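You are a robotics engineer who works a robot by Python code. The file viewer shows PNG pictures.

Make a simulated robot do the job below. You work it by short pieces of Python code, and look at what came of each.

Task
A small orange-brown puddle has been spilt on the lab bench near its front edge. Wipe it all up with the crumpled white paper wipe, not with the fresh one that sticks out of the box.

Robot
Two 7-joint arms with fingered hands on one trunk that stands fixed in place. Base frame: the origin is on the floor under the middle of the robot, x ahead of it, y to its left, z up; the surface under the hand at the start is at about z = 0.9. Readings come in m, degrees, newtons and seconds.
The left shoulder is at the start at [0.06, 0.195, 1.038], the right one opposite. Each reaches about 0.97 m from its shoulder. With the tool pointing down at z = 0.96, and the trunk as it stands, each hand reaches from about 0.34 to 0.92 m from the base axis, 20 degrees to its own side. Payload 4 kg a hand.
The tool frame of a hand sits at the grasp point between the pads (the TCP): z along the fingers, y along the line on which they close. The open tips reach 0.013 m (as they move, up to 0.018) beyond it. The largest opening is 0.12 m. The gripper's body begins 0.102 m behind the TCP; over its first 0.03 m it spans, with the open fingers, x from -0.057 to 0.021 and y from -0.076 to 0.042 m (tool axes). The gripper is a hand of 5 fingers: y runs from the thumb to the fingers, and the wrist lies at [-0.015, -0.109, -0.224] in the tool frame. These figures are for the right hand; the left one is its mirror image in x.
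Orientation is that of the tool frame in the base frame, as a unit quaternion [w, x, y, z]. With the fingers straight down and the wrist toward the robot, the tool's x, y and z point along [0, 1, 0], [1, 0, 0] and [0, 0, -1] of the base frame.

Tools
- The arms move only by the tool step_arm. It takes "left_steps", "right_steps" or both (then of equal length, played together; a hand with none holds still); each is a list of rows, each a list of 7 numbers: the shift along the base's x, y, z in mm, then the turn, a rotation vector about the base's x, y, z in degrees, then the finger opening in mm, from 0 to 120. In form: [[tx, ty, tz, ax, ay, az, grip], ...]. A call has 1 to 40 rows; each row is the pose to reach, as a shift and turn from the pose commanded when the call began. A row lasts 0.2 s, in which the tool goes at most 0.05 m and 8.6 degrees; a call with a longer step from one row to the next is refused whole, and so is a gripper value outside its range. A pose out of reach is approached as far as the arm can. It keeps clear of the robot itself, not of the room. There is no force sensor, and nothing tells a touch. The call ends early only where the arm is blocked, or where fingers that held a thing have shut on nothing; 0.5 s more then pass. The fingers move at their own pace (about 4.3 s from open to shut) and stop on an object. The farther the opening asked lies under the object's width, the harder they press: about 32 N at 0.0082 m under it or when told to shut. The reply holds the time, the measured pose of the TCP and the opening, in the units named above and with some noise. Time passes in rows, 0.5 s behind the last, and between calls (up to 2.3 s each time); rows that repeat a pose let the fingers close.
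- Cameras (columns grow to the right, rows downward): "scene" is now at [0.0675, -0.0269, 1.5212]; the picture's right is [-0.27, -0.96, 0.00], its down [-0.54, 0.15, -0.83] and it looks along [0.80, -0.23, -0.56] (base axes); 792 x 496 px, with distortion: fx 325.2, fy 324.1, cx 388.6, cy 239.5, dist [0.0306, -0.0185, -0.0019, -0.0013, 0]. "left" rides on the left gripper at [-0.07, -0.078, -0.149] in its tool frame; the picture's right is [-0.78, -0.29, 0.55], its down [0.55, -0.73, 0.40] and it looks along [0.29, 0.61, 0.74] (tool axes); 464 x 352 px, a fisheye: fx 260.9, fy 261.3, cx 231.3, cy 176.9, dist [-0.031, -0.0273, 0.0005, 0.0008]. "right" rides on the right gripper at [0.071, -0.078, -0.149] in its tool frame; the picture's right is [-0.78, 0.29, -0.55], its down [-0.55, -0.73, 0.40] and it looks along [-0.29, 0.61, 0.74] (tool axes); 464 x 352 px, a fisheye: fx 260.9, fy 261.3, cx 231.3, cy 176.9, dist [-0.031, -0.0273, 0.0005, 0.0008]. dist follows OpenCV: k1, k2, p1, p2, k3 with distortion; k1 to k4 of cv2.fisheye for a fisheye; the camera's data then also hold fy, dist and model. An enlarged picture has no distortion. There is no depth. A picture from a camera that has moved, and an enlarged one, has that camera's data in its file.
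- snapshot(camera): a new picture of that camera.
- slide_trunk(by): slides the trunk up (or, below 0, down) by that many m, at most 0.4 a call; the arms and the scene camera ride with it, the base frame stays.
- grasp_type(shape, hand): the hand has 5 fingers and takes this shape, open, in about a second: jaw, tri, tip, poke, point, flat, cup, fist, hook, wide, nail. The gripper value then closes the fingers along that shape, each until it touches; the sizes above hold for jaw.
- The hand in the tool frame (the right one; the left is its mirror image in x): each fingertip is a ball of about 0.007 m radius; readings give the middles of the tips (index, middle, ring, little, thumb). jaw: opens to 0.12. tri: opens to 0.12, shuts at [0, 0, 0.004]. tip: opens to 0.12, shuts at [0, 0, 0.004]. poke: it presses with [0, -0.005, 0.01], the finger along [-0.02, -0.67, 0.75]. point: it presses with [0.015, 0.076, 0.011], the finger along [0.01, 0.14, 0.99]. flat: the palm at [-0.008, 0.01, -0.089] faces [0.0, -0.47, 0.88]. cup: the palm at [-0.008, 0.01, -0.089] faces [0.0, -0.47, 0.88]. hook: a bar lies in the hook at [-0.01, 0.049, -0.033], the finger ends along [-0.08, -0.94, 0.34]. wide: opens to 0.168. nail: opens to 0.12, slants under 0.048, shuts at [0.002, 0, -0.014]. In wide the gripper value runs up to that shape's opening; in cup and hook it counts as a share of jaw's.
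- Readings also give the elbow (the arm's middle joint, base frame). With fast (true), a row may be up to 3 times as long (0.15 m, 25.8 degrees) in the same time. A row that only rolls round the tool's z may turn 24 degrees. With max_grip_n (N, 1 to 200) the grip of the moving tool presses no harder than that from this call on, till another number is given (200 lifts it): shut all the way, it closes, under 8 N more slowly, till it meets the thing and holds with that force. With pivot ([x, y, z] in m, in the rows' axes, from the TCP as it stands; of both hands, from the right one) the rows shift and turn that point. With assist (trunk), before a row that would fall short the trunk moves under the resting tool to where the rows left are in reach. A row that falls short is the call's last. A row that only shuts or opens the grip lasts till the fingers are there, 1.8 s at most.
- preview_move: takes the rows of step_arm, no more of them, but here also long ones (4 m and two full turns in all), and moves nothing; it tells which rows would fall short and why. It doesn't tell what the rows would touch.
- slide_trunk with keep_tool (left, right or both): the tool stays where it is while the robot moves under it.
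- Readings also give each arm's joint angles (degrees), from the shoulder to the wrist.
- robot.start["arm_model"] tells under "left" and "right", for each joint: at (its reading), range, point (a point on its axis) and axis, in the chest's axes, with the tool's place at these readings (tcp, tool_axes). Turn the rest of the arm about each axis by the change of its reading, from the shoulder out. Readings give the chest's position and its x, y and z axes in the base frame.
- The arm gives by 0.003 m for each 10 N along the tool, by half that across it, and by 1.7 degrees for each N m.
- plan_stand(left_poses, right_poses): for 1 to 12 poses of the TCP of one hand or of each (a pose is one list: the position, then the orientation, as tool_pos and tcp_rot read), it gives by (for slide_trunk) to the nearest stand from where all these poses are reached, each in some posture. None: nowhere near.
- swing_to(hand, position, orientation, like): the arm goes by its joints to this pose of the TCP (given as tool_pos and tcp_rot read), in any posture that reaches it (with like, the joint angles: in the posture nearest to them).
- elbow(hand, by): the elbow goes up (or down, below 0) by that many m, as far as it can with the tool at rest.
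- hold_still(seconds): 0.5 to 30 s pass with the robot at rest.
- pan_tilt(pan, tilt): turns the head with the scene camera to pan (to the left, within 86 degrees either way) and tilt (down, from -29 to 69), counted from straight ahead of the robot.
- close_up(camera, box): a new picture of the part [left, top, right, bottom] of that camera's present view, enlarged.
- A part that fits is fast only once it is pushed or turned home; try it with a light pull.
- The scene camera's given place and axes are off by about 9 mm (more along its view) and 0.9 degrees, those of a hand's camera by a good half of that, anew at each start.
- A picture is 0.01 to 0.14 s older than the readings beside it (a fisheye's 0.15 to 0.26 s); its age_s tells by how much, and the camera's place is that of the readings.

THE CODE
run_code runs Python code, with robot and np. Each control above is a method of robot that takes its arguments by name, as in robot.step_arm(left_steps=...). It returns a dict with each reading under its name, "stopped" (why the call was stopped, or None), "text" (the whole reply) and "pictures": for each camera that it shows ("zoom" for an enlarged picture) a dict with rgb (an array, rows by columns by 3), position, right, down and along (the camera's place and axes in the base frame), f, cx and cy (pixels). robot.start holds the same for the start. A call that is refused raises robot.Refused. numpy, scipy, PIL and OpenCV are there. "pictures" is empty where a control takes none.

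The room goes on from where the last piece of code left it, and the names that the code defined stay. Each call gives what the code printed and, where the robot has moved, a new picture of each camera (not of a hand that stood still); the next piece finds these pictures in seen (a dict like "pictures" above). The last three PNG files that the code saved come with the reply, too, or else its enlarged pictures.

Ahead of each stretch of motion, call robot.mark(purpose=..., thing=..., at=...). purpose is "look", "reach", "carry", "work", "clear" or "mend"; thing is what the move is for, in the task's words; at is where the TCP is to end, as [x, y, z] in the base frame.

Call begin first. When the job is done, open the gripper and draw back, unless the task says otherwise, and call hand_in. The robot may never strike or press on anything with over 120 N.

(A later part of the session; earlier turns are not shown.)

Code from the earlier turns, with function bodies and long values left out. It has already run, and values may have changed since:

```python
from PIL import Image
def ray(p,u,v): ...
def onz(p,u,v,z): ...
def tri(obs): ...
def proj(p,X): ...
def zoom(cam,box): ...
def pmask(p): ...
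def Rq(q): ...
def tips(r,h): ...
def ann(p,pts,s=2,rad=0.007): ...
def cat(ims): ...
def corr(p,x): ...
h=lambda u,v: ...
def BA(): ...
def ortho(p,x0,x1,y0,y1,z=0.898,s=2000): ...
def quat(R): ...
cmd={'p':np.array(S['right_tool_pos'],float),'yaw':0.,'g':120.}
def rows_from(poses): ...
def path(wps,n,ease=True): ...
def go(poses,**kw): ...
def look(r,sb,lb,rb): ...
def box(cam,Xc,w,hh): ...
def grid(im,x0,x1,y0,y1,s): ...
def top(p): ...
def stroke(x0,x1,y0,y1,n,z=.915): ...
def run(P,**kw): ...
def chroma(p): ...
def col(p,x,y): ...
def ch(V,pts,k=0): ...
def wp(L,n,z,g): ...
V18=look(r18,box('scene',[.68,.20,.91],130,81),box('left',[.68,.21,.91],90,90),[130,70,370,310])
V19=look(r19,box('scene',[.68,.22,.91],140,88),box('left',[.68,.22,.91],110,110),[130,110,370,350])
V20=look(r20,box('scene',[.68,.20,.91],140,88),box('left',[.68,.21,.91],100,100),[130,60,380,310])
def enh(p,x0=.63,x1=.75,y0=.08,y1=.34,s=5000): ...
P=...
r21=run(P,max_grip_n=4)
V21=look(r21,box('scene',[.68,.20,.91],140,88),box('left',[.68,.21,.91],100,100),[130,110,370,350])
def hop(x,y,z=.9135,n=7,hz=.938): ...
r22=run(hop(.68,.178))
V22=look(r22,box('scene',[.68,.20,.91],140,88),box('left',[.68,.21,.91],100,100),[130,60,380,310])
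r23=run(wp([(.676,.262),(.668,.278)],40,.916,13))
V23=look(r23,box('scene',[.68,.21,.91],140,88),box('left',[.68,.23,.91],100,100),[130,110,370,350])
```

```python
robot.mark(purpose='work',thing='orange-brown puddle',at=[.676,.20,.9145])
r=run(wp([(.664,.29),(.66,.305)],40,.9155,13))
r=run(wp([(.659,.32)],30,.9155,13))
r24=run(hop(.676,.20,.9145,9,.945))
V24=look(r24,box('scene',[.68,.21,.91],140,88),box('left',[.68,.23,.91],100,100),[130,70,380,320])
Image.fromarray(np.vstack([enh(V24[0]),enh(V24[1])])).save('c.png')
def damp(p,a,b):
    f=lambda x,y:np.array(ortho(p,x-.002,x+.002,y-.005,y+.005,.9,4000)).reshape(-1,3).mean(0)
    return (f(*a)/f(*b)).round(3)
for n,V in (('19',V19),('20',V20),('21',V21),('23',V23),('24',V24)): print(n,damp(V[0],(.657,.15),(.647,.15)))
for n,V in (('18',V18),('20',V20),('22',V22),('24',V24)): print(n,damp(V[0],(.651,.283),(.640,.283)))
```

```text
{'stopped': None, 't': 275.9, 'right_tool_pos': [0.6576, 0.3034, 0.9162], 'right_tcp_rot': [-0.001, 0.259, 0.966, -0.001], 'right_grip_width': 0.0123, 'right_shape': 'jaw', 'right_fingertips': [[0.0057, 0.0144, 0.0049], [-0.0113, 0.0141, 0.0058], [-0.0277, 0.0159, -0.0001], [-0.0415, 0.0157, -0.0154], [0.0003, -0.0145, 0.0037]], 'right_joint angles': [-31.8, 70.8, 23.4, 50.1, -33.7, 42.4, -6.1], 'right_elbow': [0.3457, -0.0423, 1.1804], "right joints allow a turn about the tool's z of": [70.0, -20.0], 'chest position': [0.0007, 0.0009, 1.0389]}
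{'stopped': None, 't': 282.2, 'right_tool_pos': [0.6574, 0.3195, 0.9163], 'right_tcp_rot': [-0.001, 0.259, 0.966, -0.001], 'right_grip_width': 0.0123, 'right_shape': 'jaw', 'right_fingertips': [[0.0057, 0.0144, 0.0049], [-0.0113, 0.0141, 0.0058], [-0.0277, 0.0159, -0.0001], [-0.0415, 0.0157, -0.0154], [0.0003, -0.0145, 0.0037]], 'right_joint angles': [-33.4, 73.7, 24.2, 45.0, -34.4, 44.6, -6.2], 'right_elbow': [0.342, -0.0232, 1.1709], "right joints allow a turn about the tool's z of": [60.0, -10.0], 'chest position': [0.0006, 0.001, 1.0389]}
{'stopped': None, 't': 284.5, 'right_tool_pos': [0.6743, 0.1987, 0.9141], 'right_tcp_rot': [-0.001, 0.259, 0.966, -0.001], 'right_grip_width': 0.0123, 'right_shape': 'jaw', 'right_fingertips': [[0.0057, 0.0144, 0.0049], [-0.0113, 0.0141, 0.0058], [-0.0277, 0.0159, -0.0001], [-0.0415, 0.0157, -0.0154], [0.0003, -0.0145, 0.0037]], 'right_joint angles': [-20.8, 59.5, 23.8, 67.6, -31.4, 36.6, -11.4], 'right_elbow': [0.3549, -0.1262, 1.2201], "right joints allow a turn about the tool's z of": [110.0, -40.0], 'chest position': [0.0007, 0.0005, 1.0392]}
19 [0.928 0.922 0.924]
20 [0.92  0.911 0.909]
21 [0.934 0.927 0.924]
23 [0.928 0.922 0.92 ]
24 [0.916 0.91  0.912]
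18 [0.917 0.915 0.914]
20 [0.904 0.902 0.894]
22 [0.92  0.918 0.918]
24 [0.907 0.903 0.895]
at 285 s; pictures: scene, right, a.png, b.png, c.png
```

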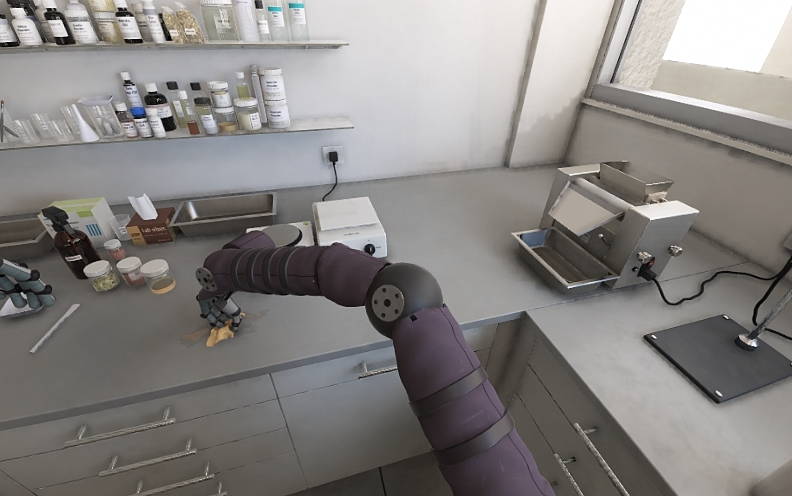

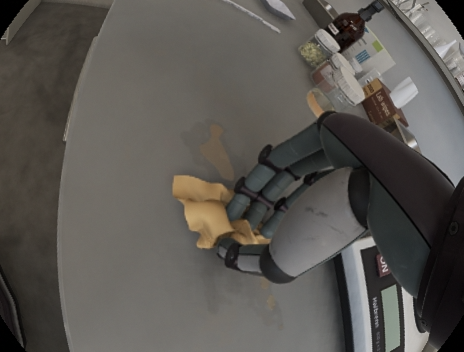

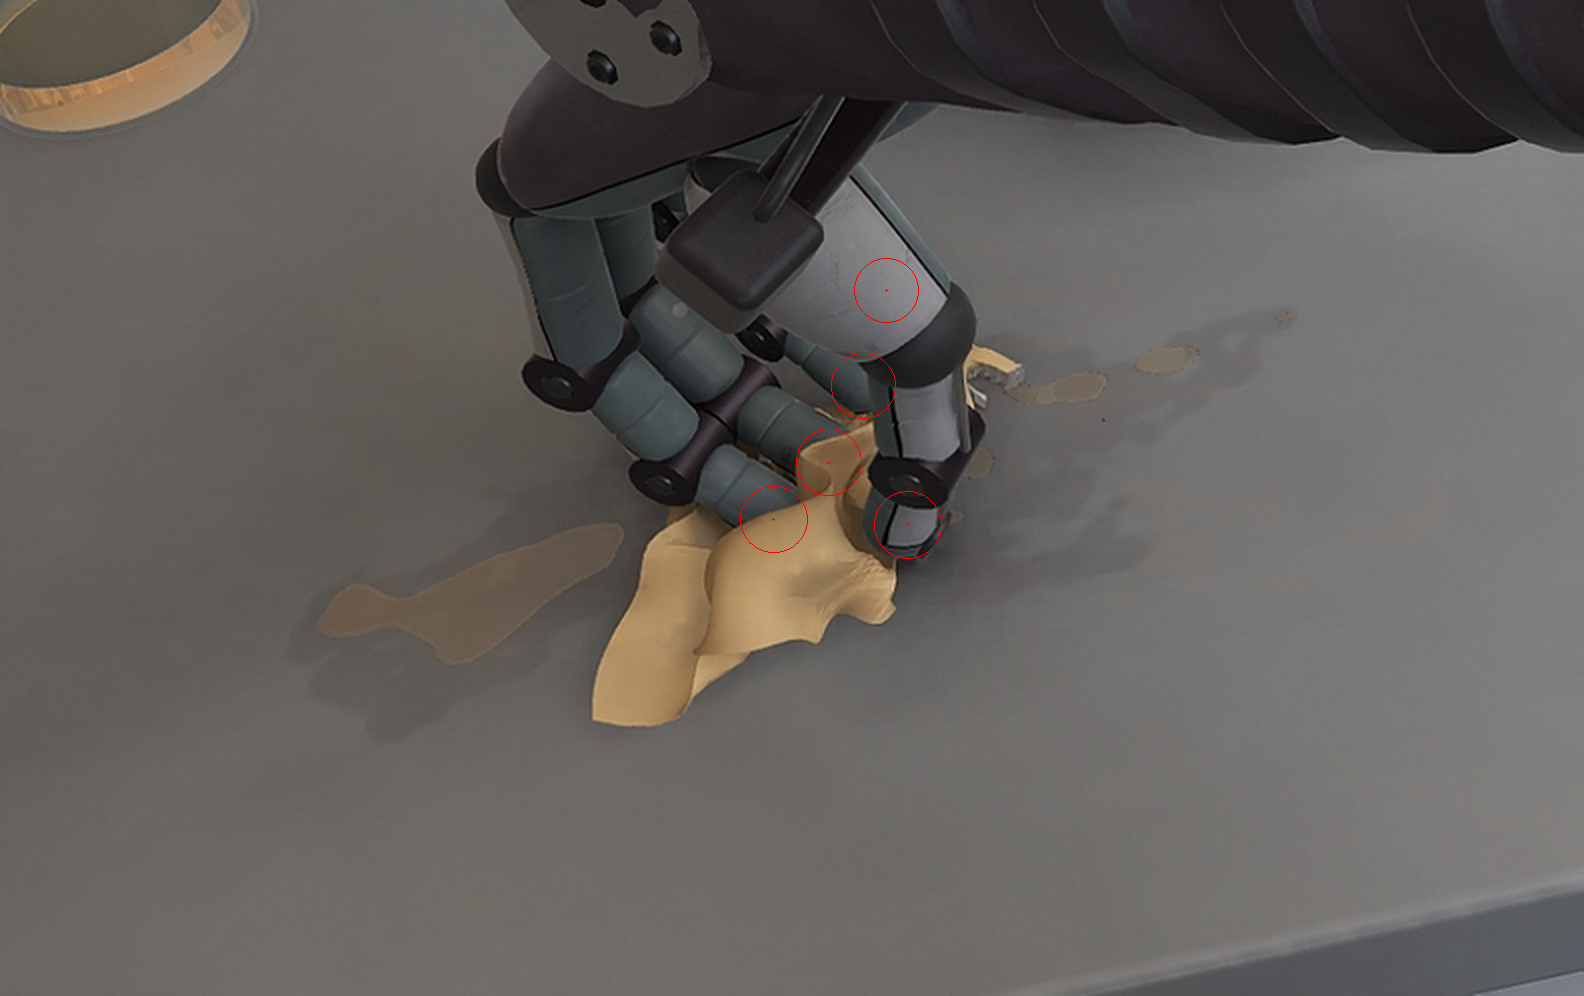

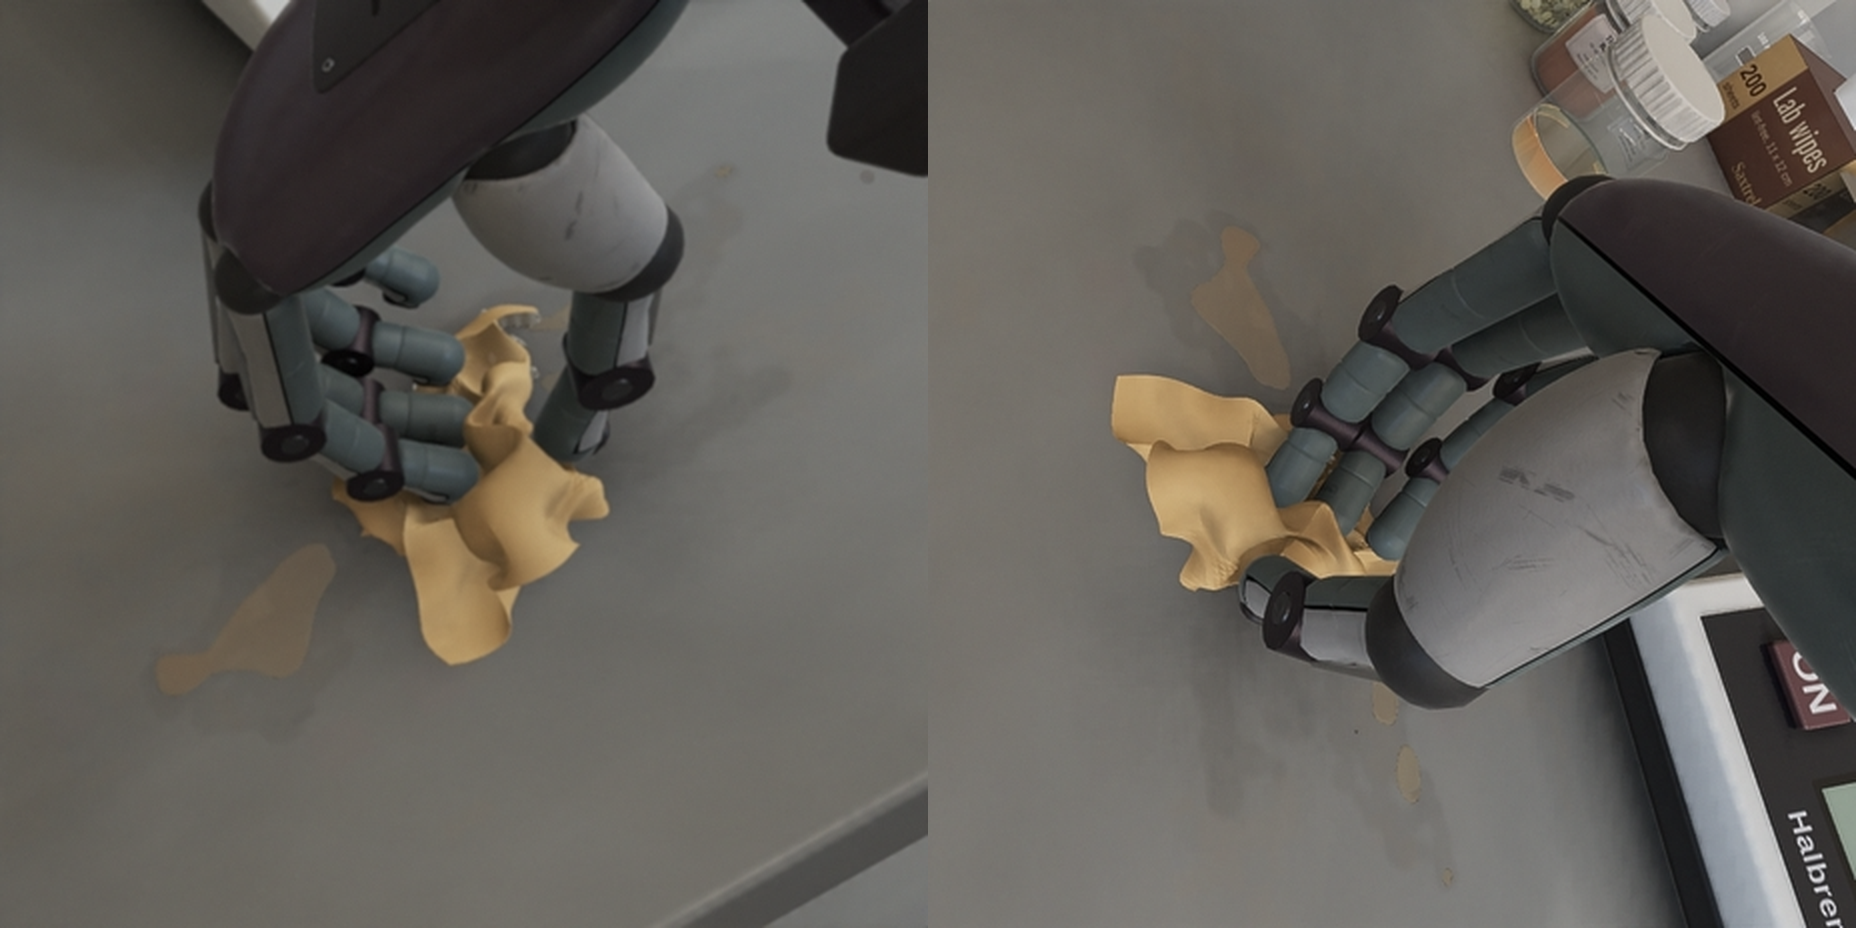

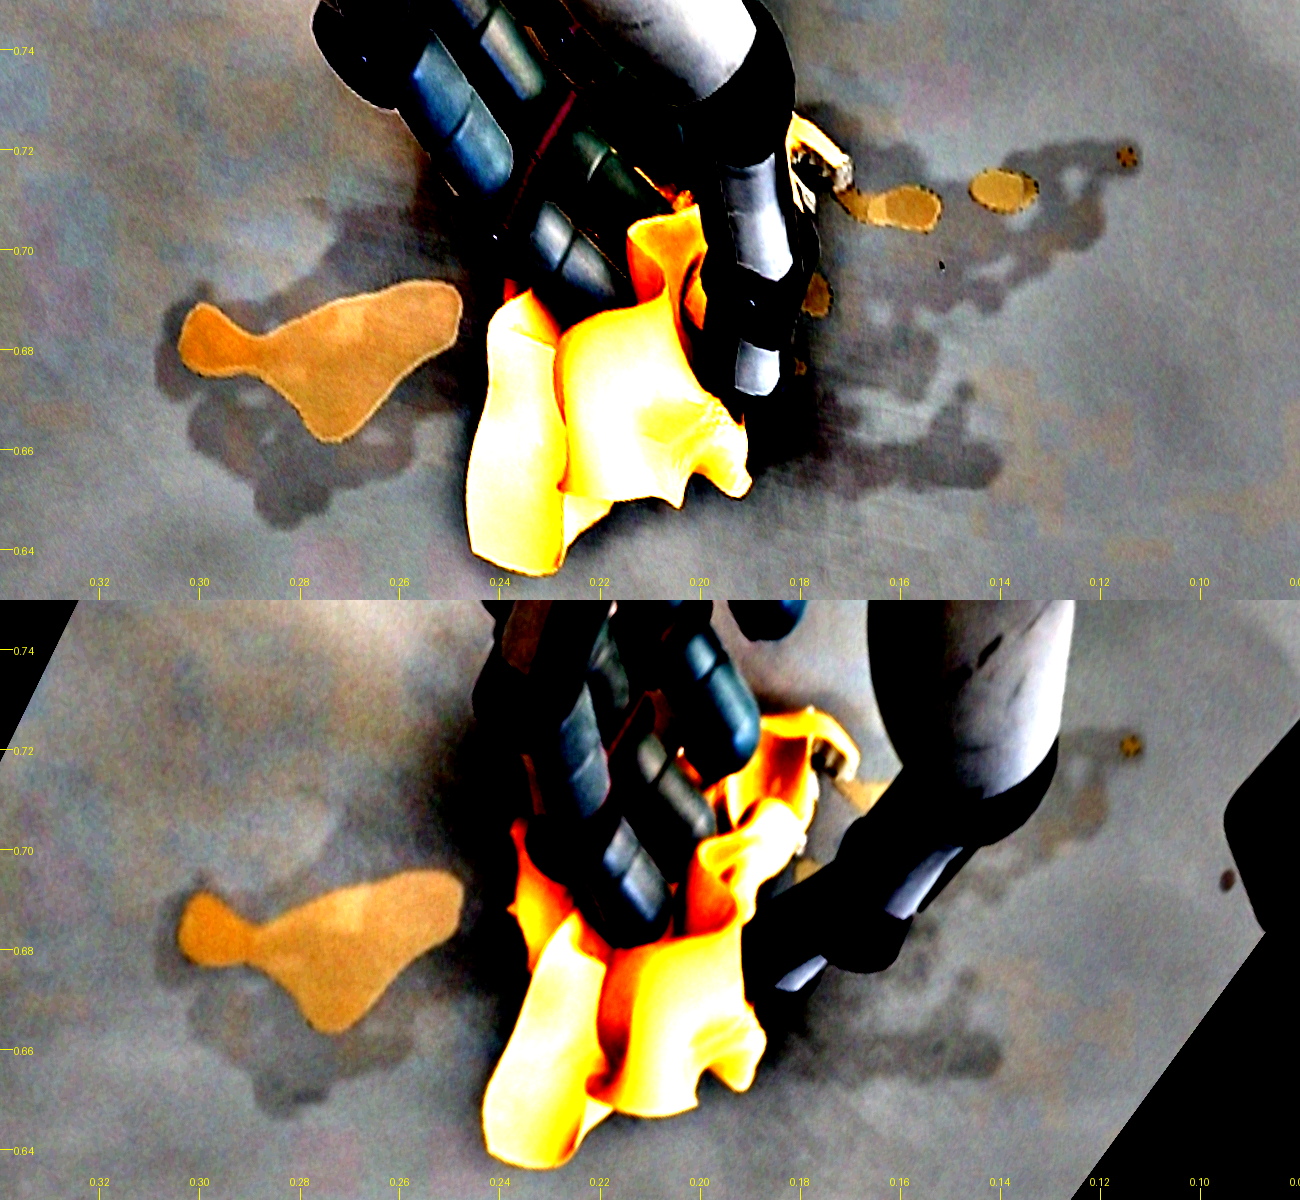

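```python
robot.mark(purpose='work',thing='orange-brown puddle',at=[.672,.262,.9135])
robot.hold_still(seconds=15)
r25=run(hop(.672,.262,.9135,8,.945))
V25=look(r25,box('scene',[.68,.21,.91],140,88),box('left',[.68,.23,.91],100,100),[130,110,370,350])
Image.fromarray(np.vstack([enh(V25[0]),enh(V25[2])])).save('c.png')
```

```text
{'stopped': None, 't': 301.5, 'right_tool_pos': [0.6696, 0.2594, 0.9179], 'right_tcp_rot': [-0.001, 0.258, 0.966, -0.003], 'right_grip_width': 0.0123, 'right_shape': 'jaw', 'right_fingertips': [[0.0057, 0.0144, 0.0049], [-0.0113, 0.0141, 0.0058], [-0.0277, 0.0159, -0.0001], [-0.0415, 0.0157, -0.0154], [0.0003, -0.0145, 0.0037]], 'right_joint angles': [-27.1, 66.2, 23.7, 57.1, -33.0, 40.3, -8.2], 'right_elbow': [0.3528, -0.0753, 1.1984], "right joints allow a turn about the tool's z of": [90.0, -20.0], 'chest position': [0.0007, 0.0007, 1.0392]}
at 302 s; pictures: scene, right, a.png, b.png, c.png
```

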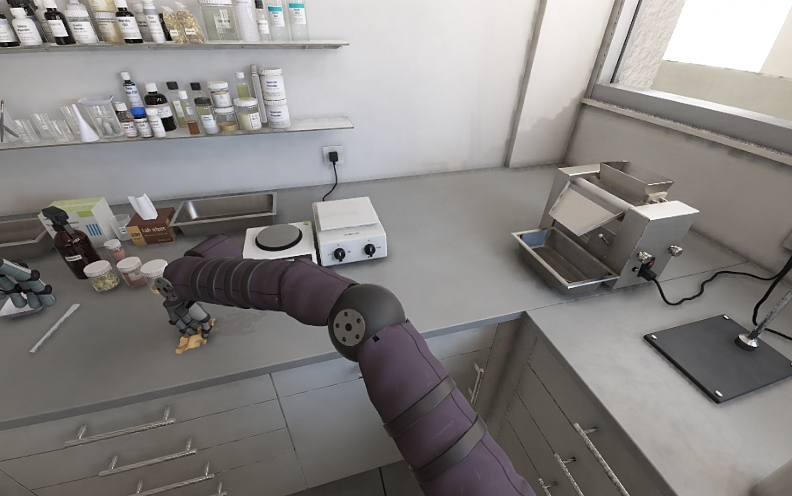

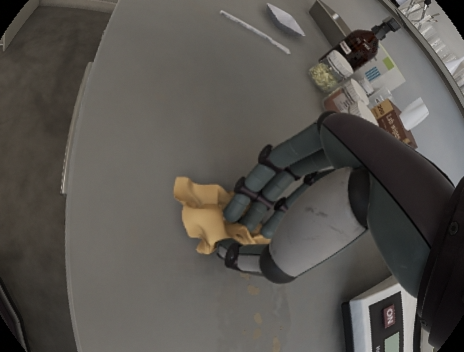

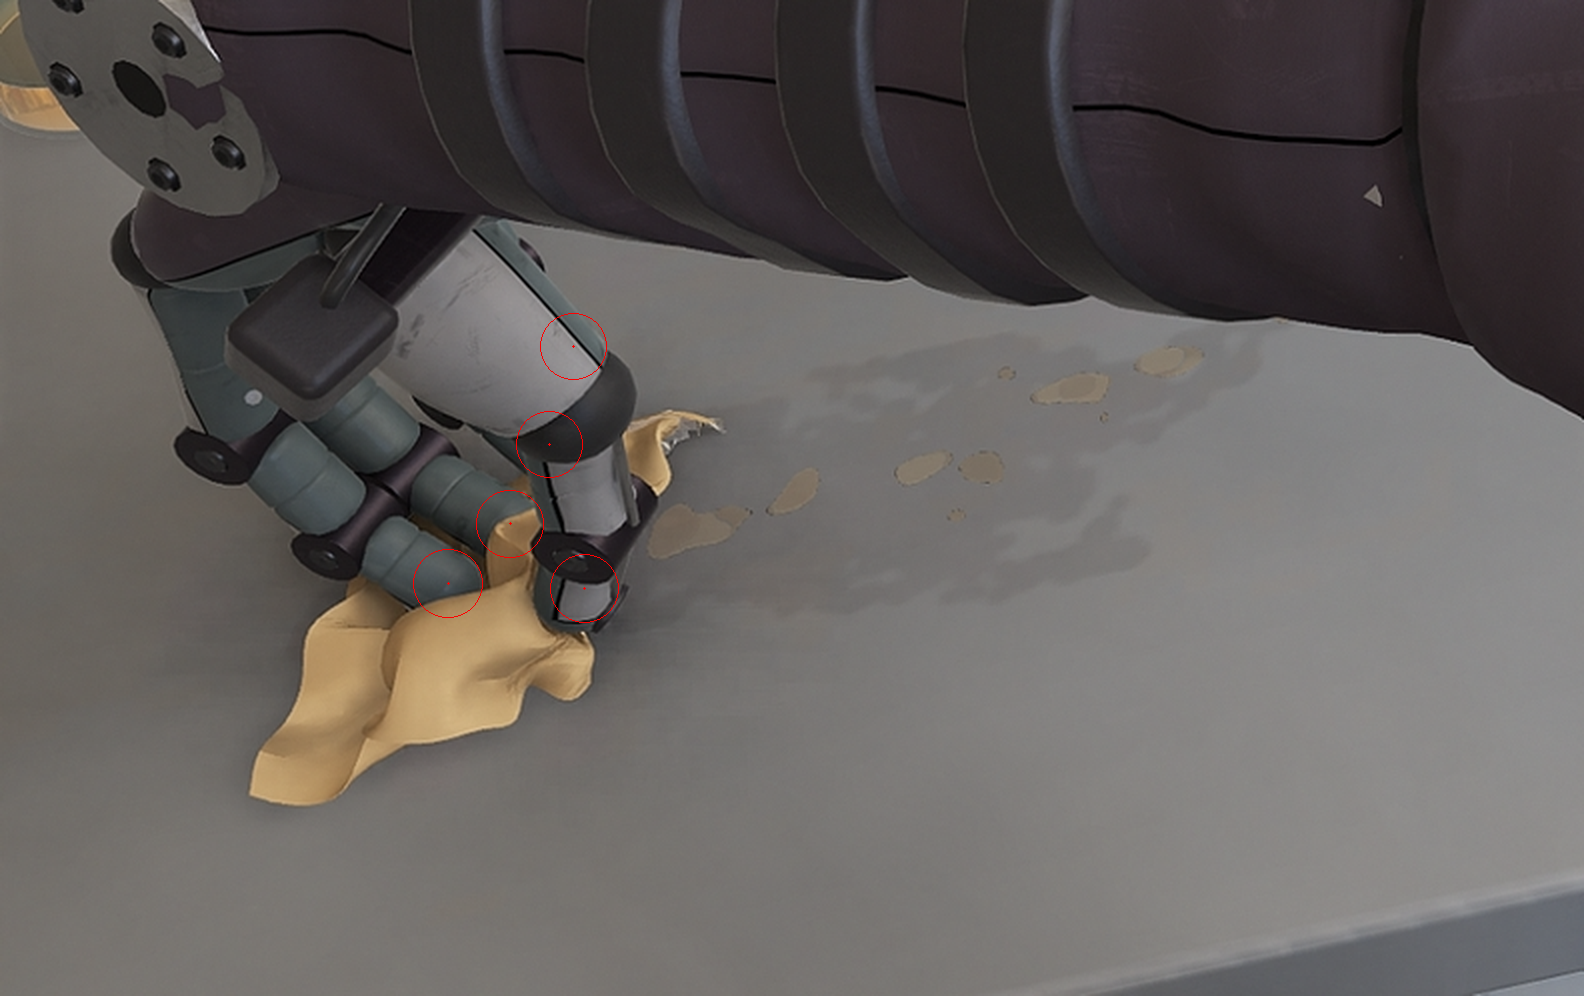

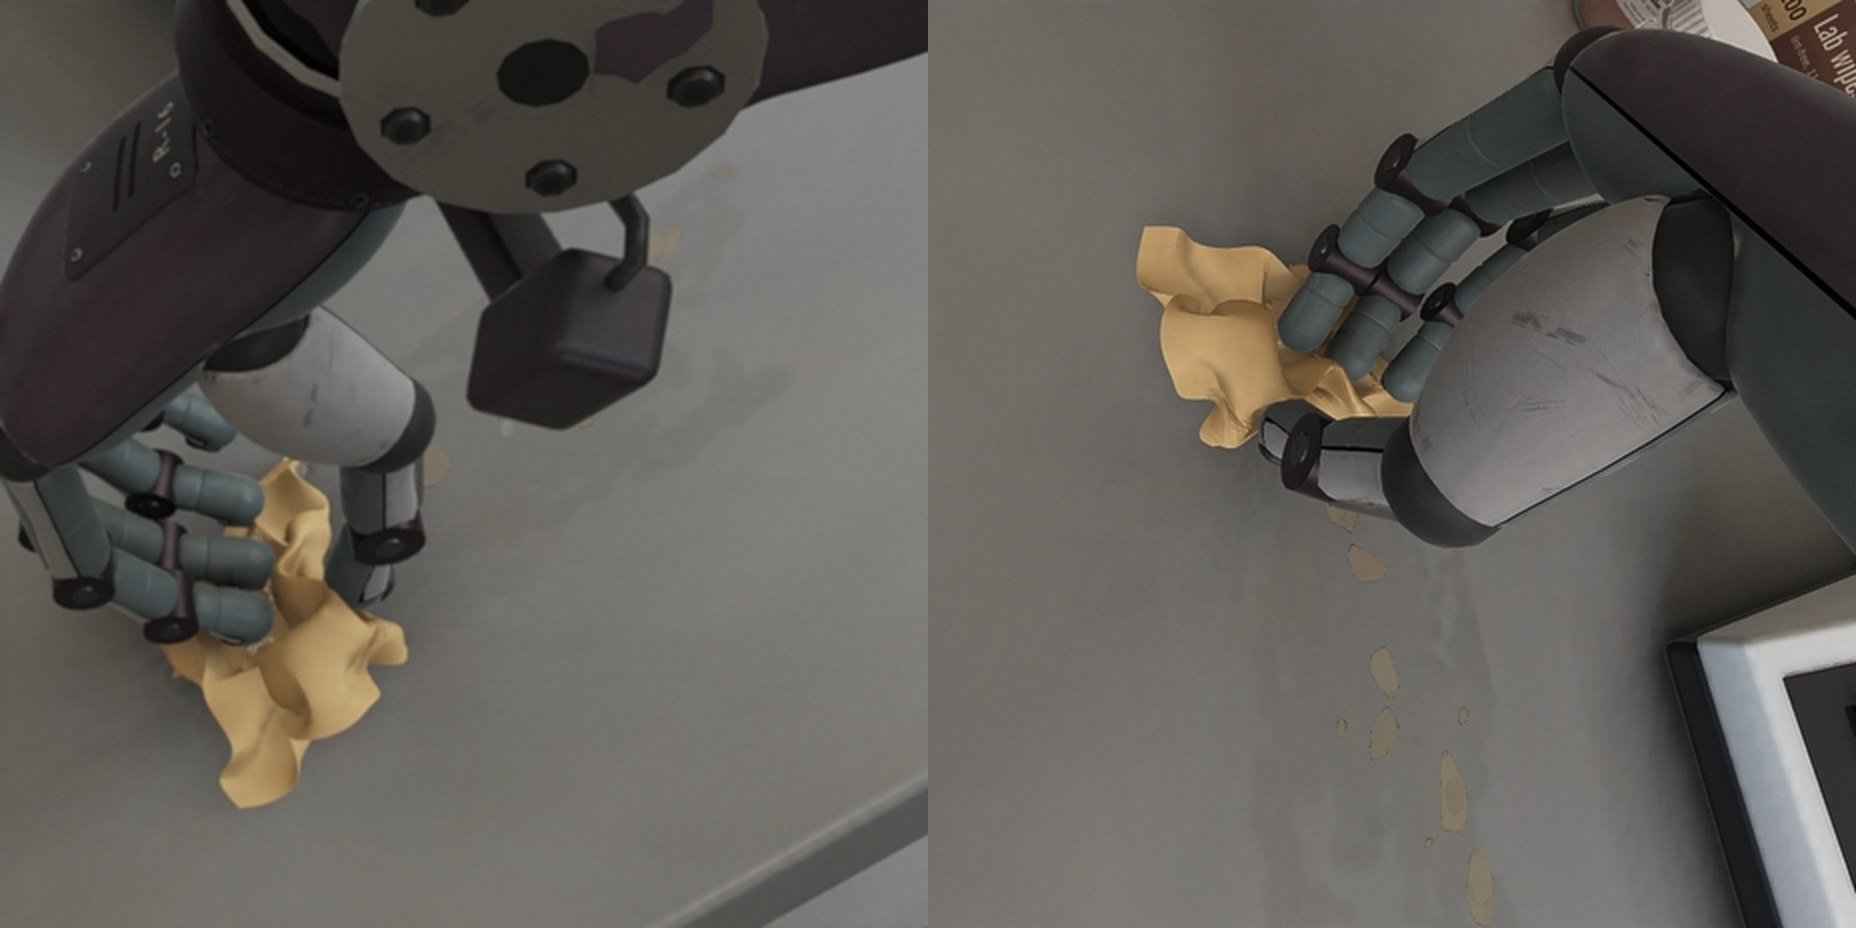

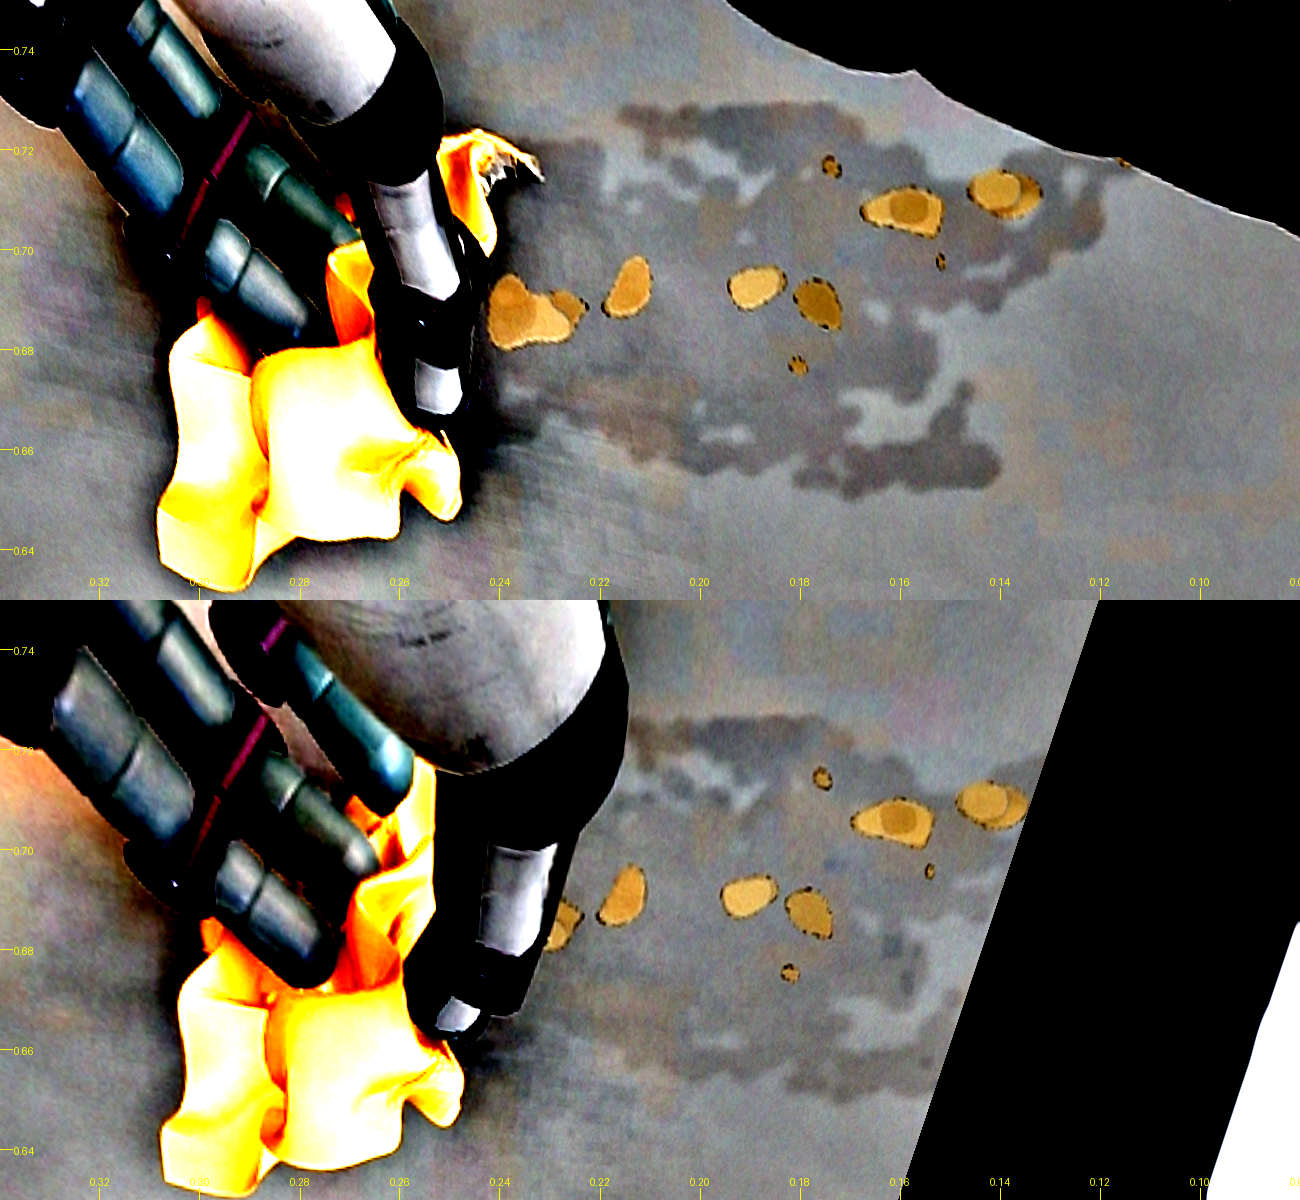

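```python
robot.mark(purpose='work',thing='orange-brown puddle',at=[.672,.265,.926])
r=run([[.672,.263,.921,60,25],[.672,.265,.926,60,45],[.672,.265,.926,60,45]])
V26a=look(r,box('scene',[.68,.25,.91],100,62),box('left',[.68,.27,.91],70,70),[140,130,320,310])
r26=robot.hold_still(seconds=20)
V26=look(r26,box('scene',[.68,.25,.91],100,62),box('left',[.68,.27,.91],70,70),[140,130,320,310])
Image.fromarray(np.vstack([enh(V26a[0]),enh(V26[0])])).save('c.png')
```

```text
{'stopped': None, 't': 302.5, 'right_tool_pos': [0.6702, 0.264, 0.9274], 'right_tcp_rot': [-0.001, 0.258, 0.966, -0.002], 'right_grip_width': 0.0435, 'right_shape': 'jaw', 'right_fingertips': [[0.0062, 0.03, 0.0049], [-0.0107, 0.0306, 0.0048], [-0.0274, 0.0301, -0.0003], [-0.041, 0.0321, -0.0151], [0.0, -0.0311, 0.0039]], 'right_joint angles': [-27.7, 66.3, 24.2, 55.4, -33.0, 42.0, -8.3], 'right_elbow': [0.3489, -0.0755, 1.2014], "right joints allow a turn about the tool's z of": [80.0, -20.0], 'chest position': [0.0007, 0.0008, 1.0392]}
at 322 s; pictures: scene, right, a.png, b.png, c.png
```

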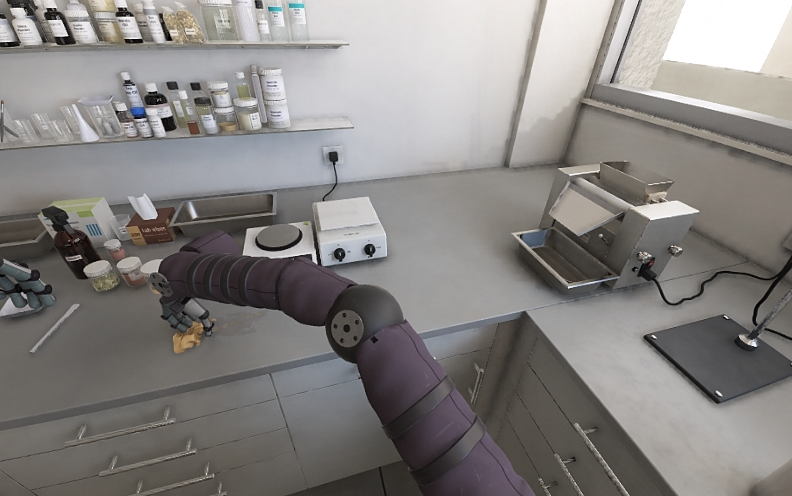

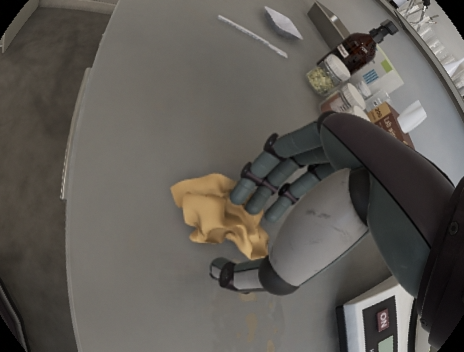

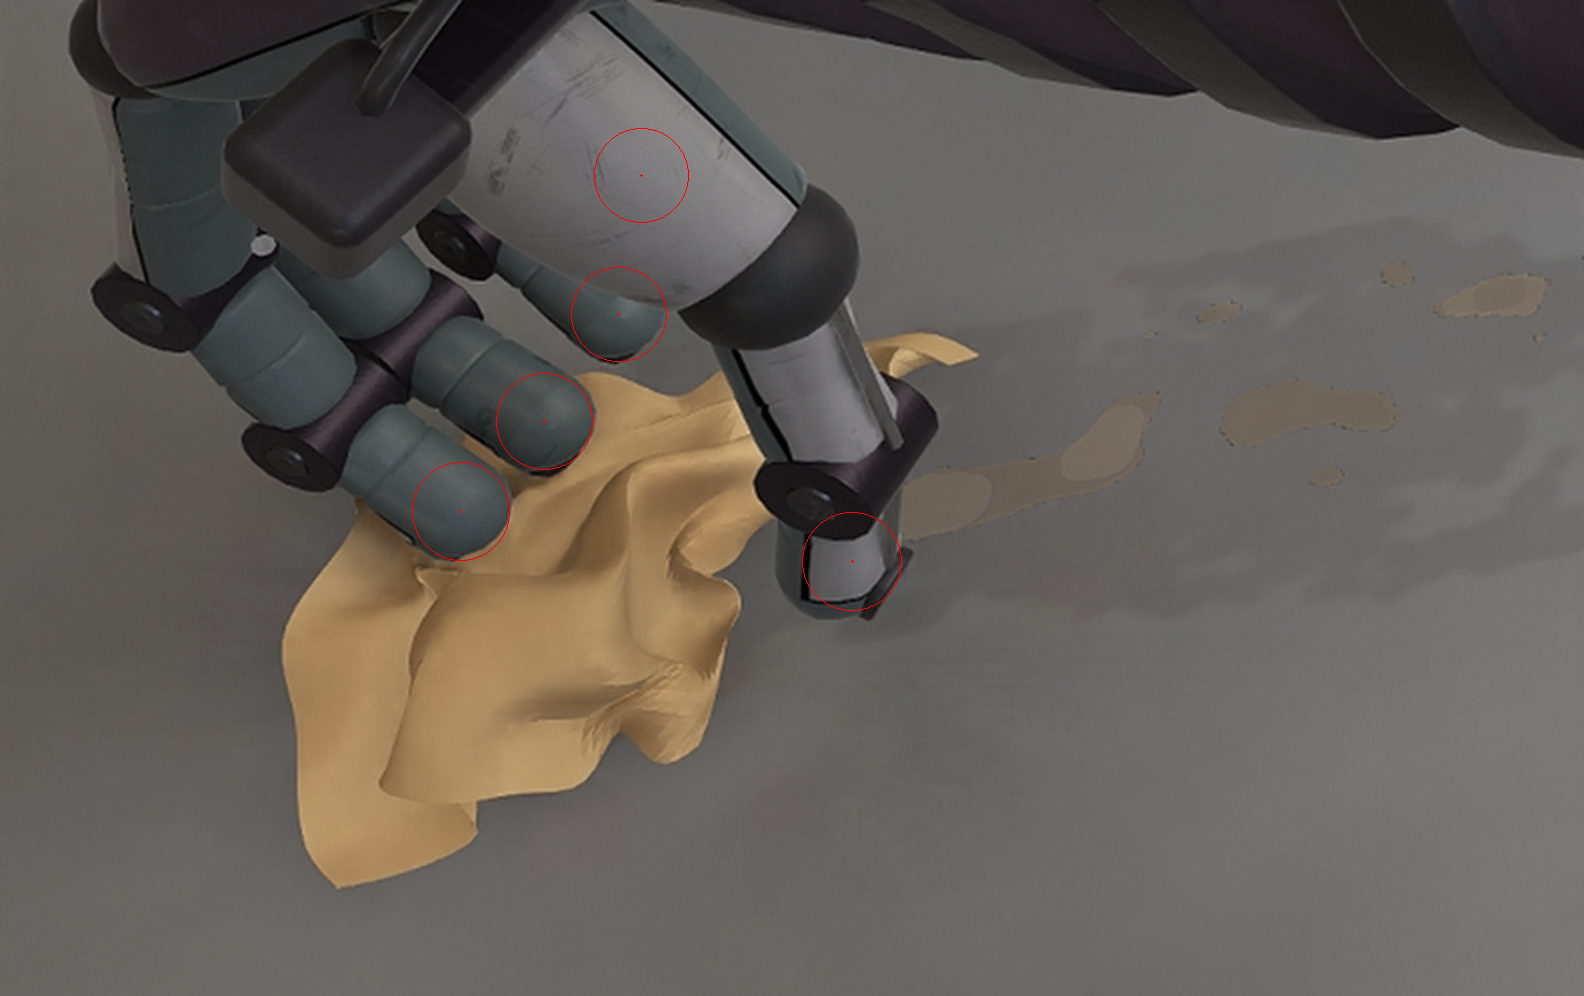

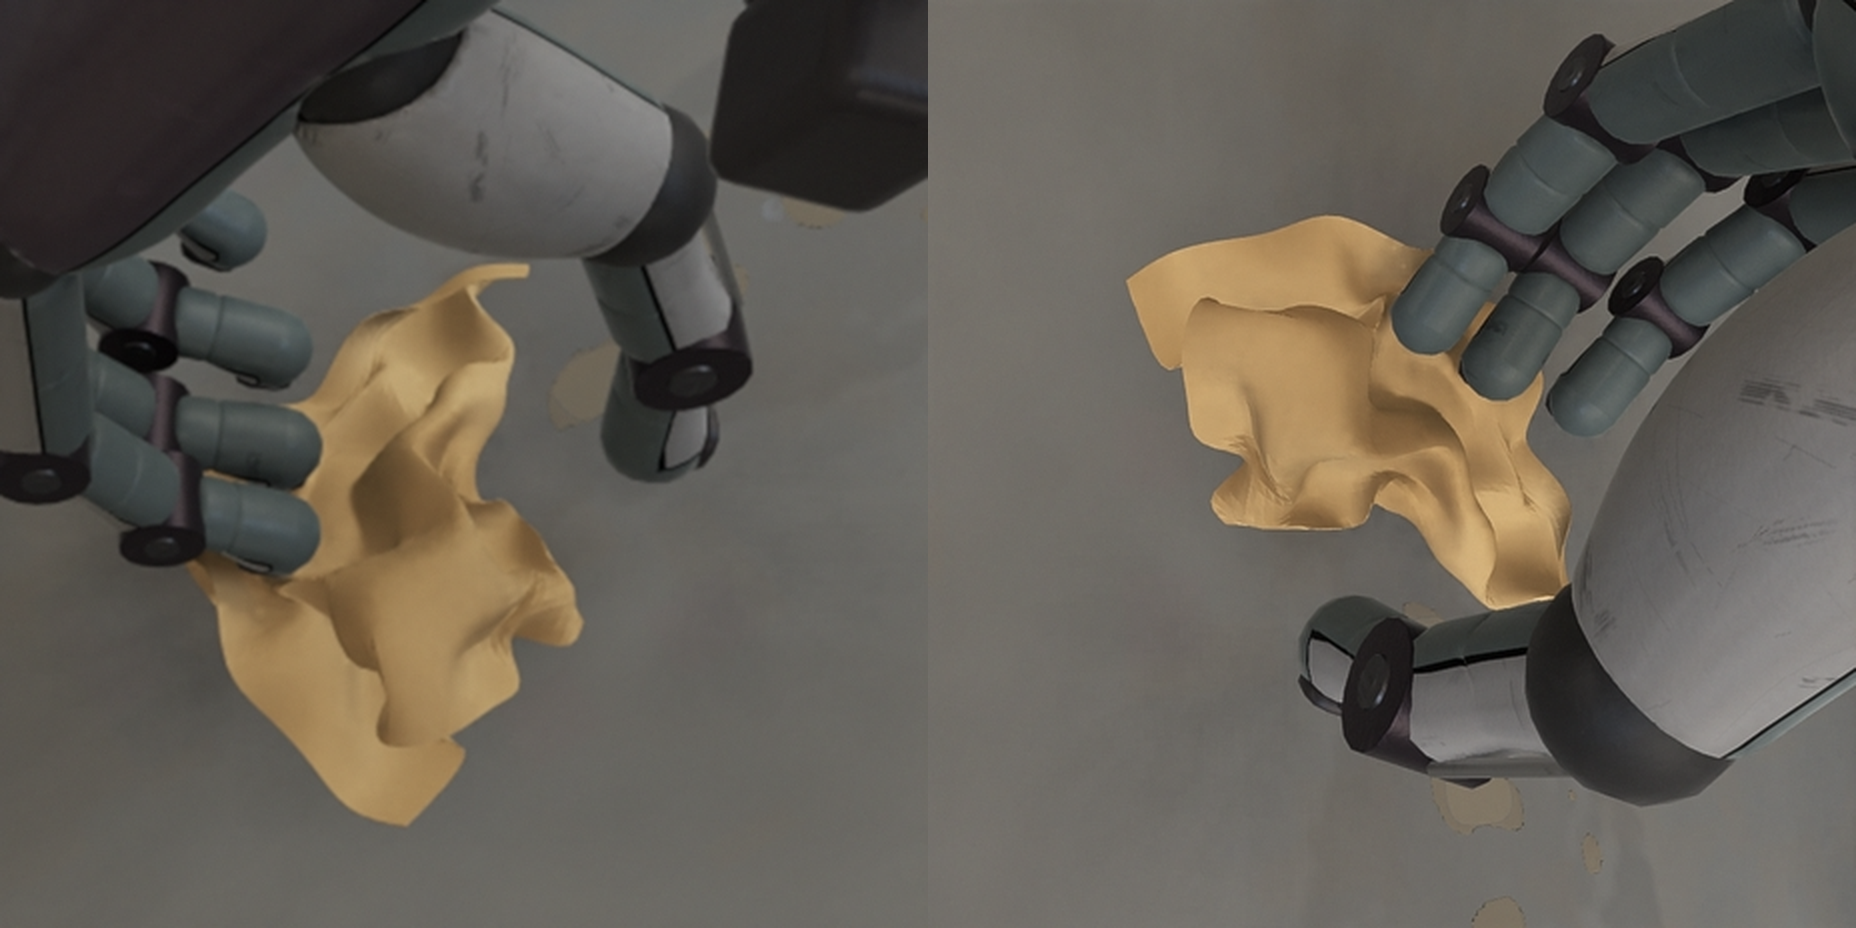

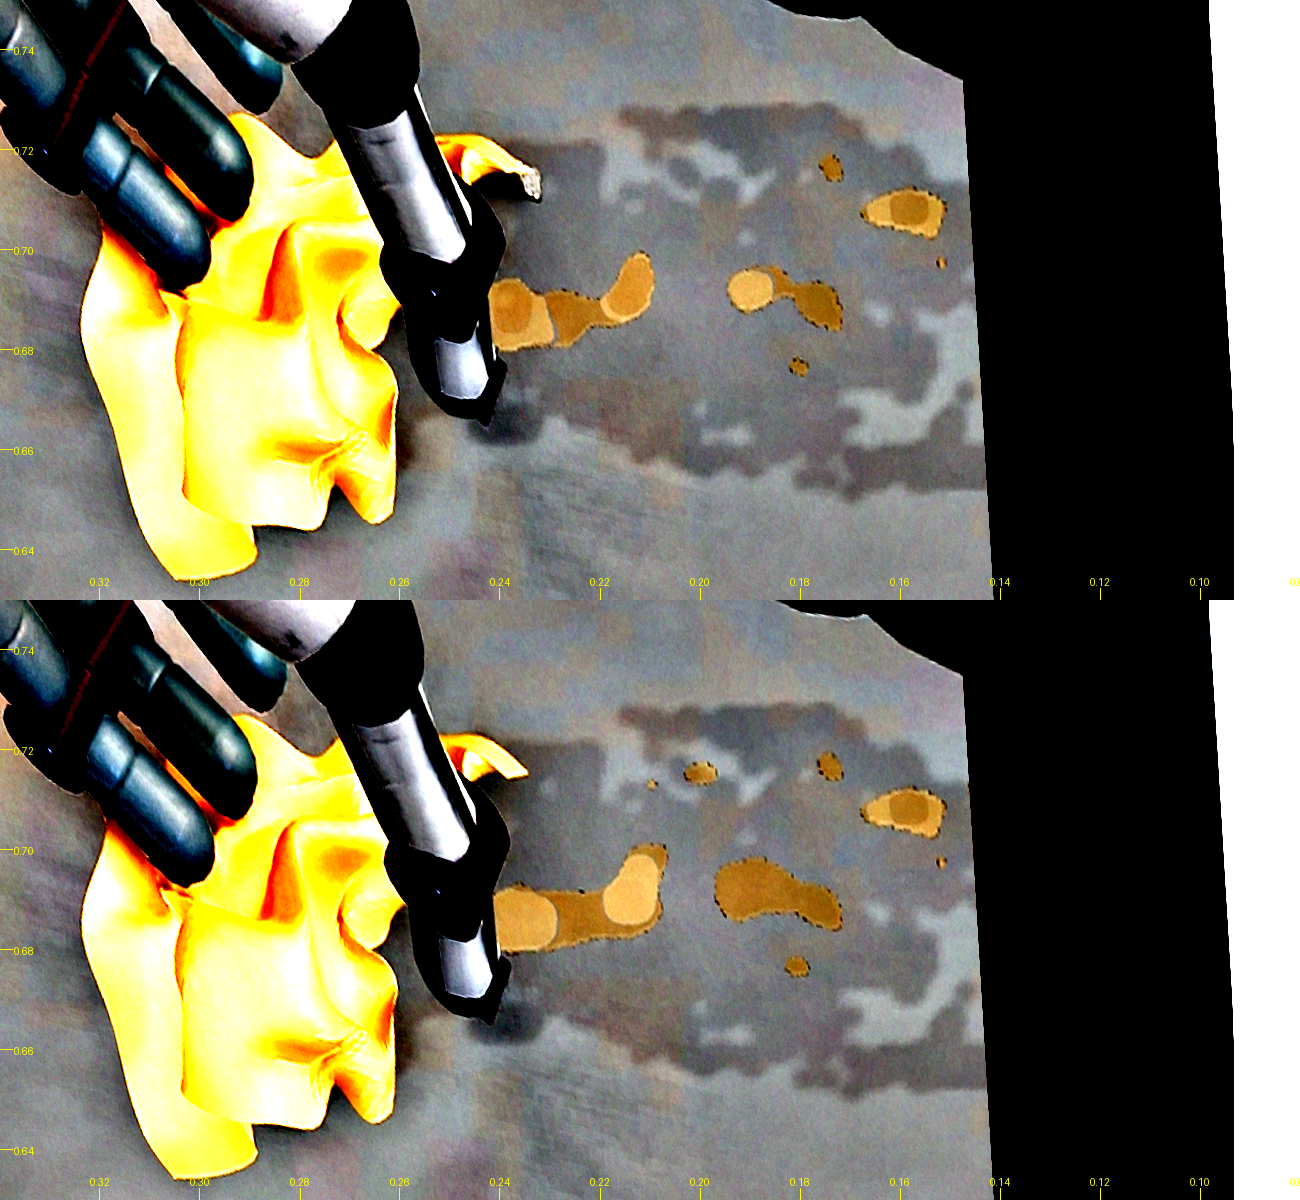

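```python
robot.mark(purpose='work',thing='orange-brown puddle',at=[.686,.19,.917])
P=[[.672,.272,.934,60,36],[.672,.281,.935,60,28],[.672,.285,.928,60,28],[.672,.285,.917,60,28]]
P+=[[.672+.01*s,.285-.05*s,.917,60,28] for s in np.arange(1,37)/36]
r=run(P)
r27=run(wp([(.686,.19)],40,.917,28))
V27=look(r27,box('scene',[.68,.21,.91],140,88),box('left',[.68,.23,.91],100,100),[130,70,380,320])
Image.fromarray(np.vstack([enh(V27[0]),enh(V27[1])])).save('c.png')
```

```text
{'stopped': None, 't': 330.7, 'right_tool_pos': [0.6791, 0.2343, 0.9172], 'right_tcp_rot': [-0.001, 0.258, 0.966, -0.002], 'right_grip_width': 0.0289, 'right_shape': 'jaw', 'right_fingertips': [[0.0063, 0.0208, 0.0044], [-0.0112, 0.021, 0.004], [-0.0277, 0.0207, 0.0002], [-0.0423, 0.0238, -0.0145], [0.0001, -0.0214, 0.0038]], 'right_joint angles': [-24.6, 64.4, 23.9, 58.9, -31.9, 40.1, -10.7], 'right_elbow': [0.3583, -0.0913, 1.2036], "right joints allow a turn about the tool's z of": [90.0, -30.0], 'chest position': [0.0007, 0.0006, 1.0392]}
{'stopped': None, 't': 339.2, 'right_tool_pos': [0.6857, 0.19, 0.9175], 'right_tcp_rot': [-0.001, 0.258, 0.966, -0.002], 'right_grip_width': 0.0289, 'right_shape': 'jaw', 'right_fingertips': [[0.0063, 0.0208, 0.0044], [-0.0112, 0.021, 0.004], [-0.0277, 0.0207, 0.0002], [-0.0423, 0.0238, -0.0145], [0.0001, -0.0214, 0.0038]], 'right_joint angles': [-20.1, 59.8, 23.9, 65.7, -30.2, 37.9, -13.6], 'right_elbow': [0.3553, -0.1293, 1.2203], "right joints allow a turn about the tool's z of": [110.0, -30.0], 'chest position': [0.0007, 0.0005, 1.0392]}
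at 339 s; pictures: scene, right, a.png, b.png, c.png
```

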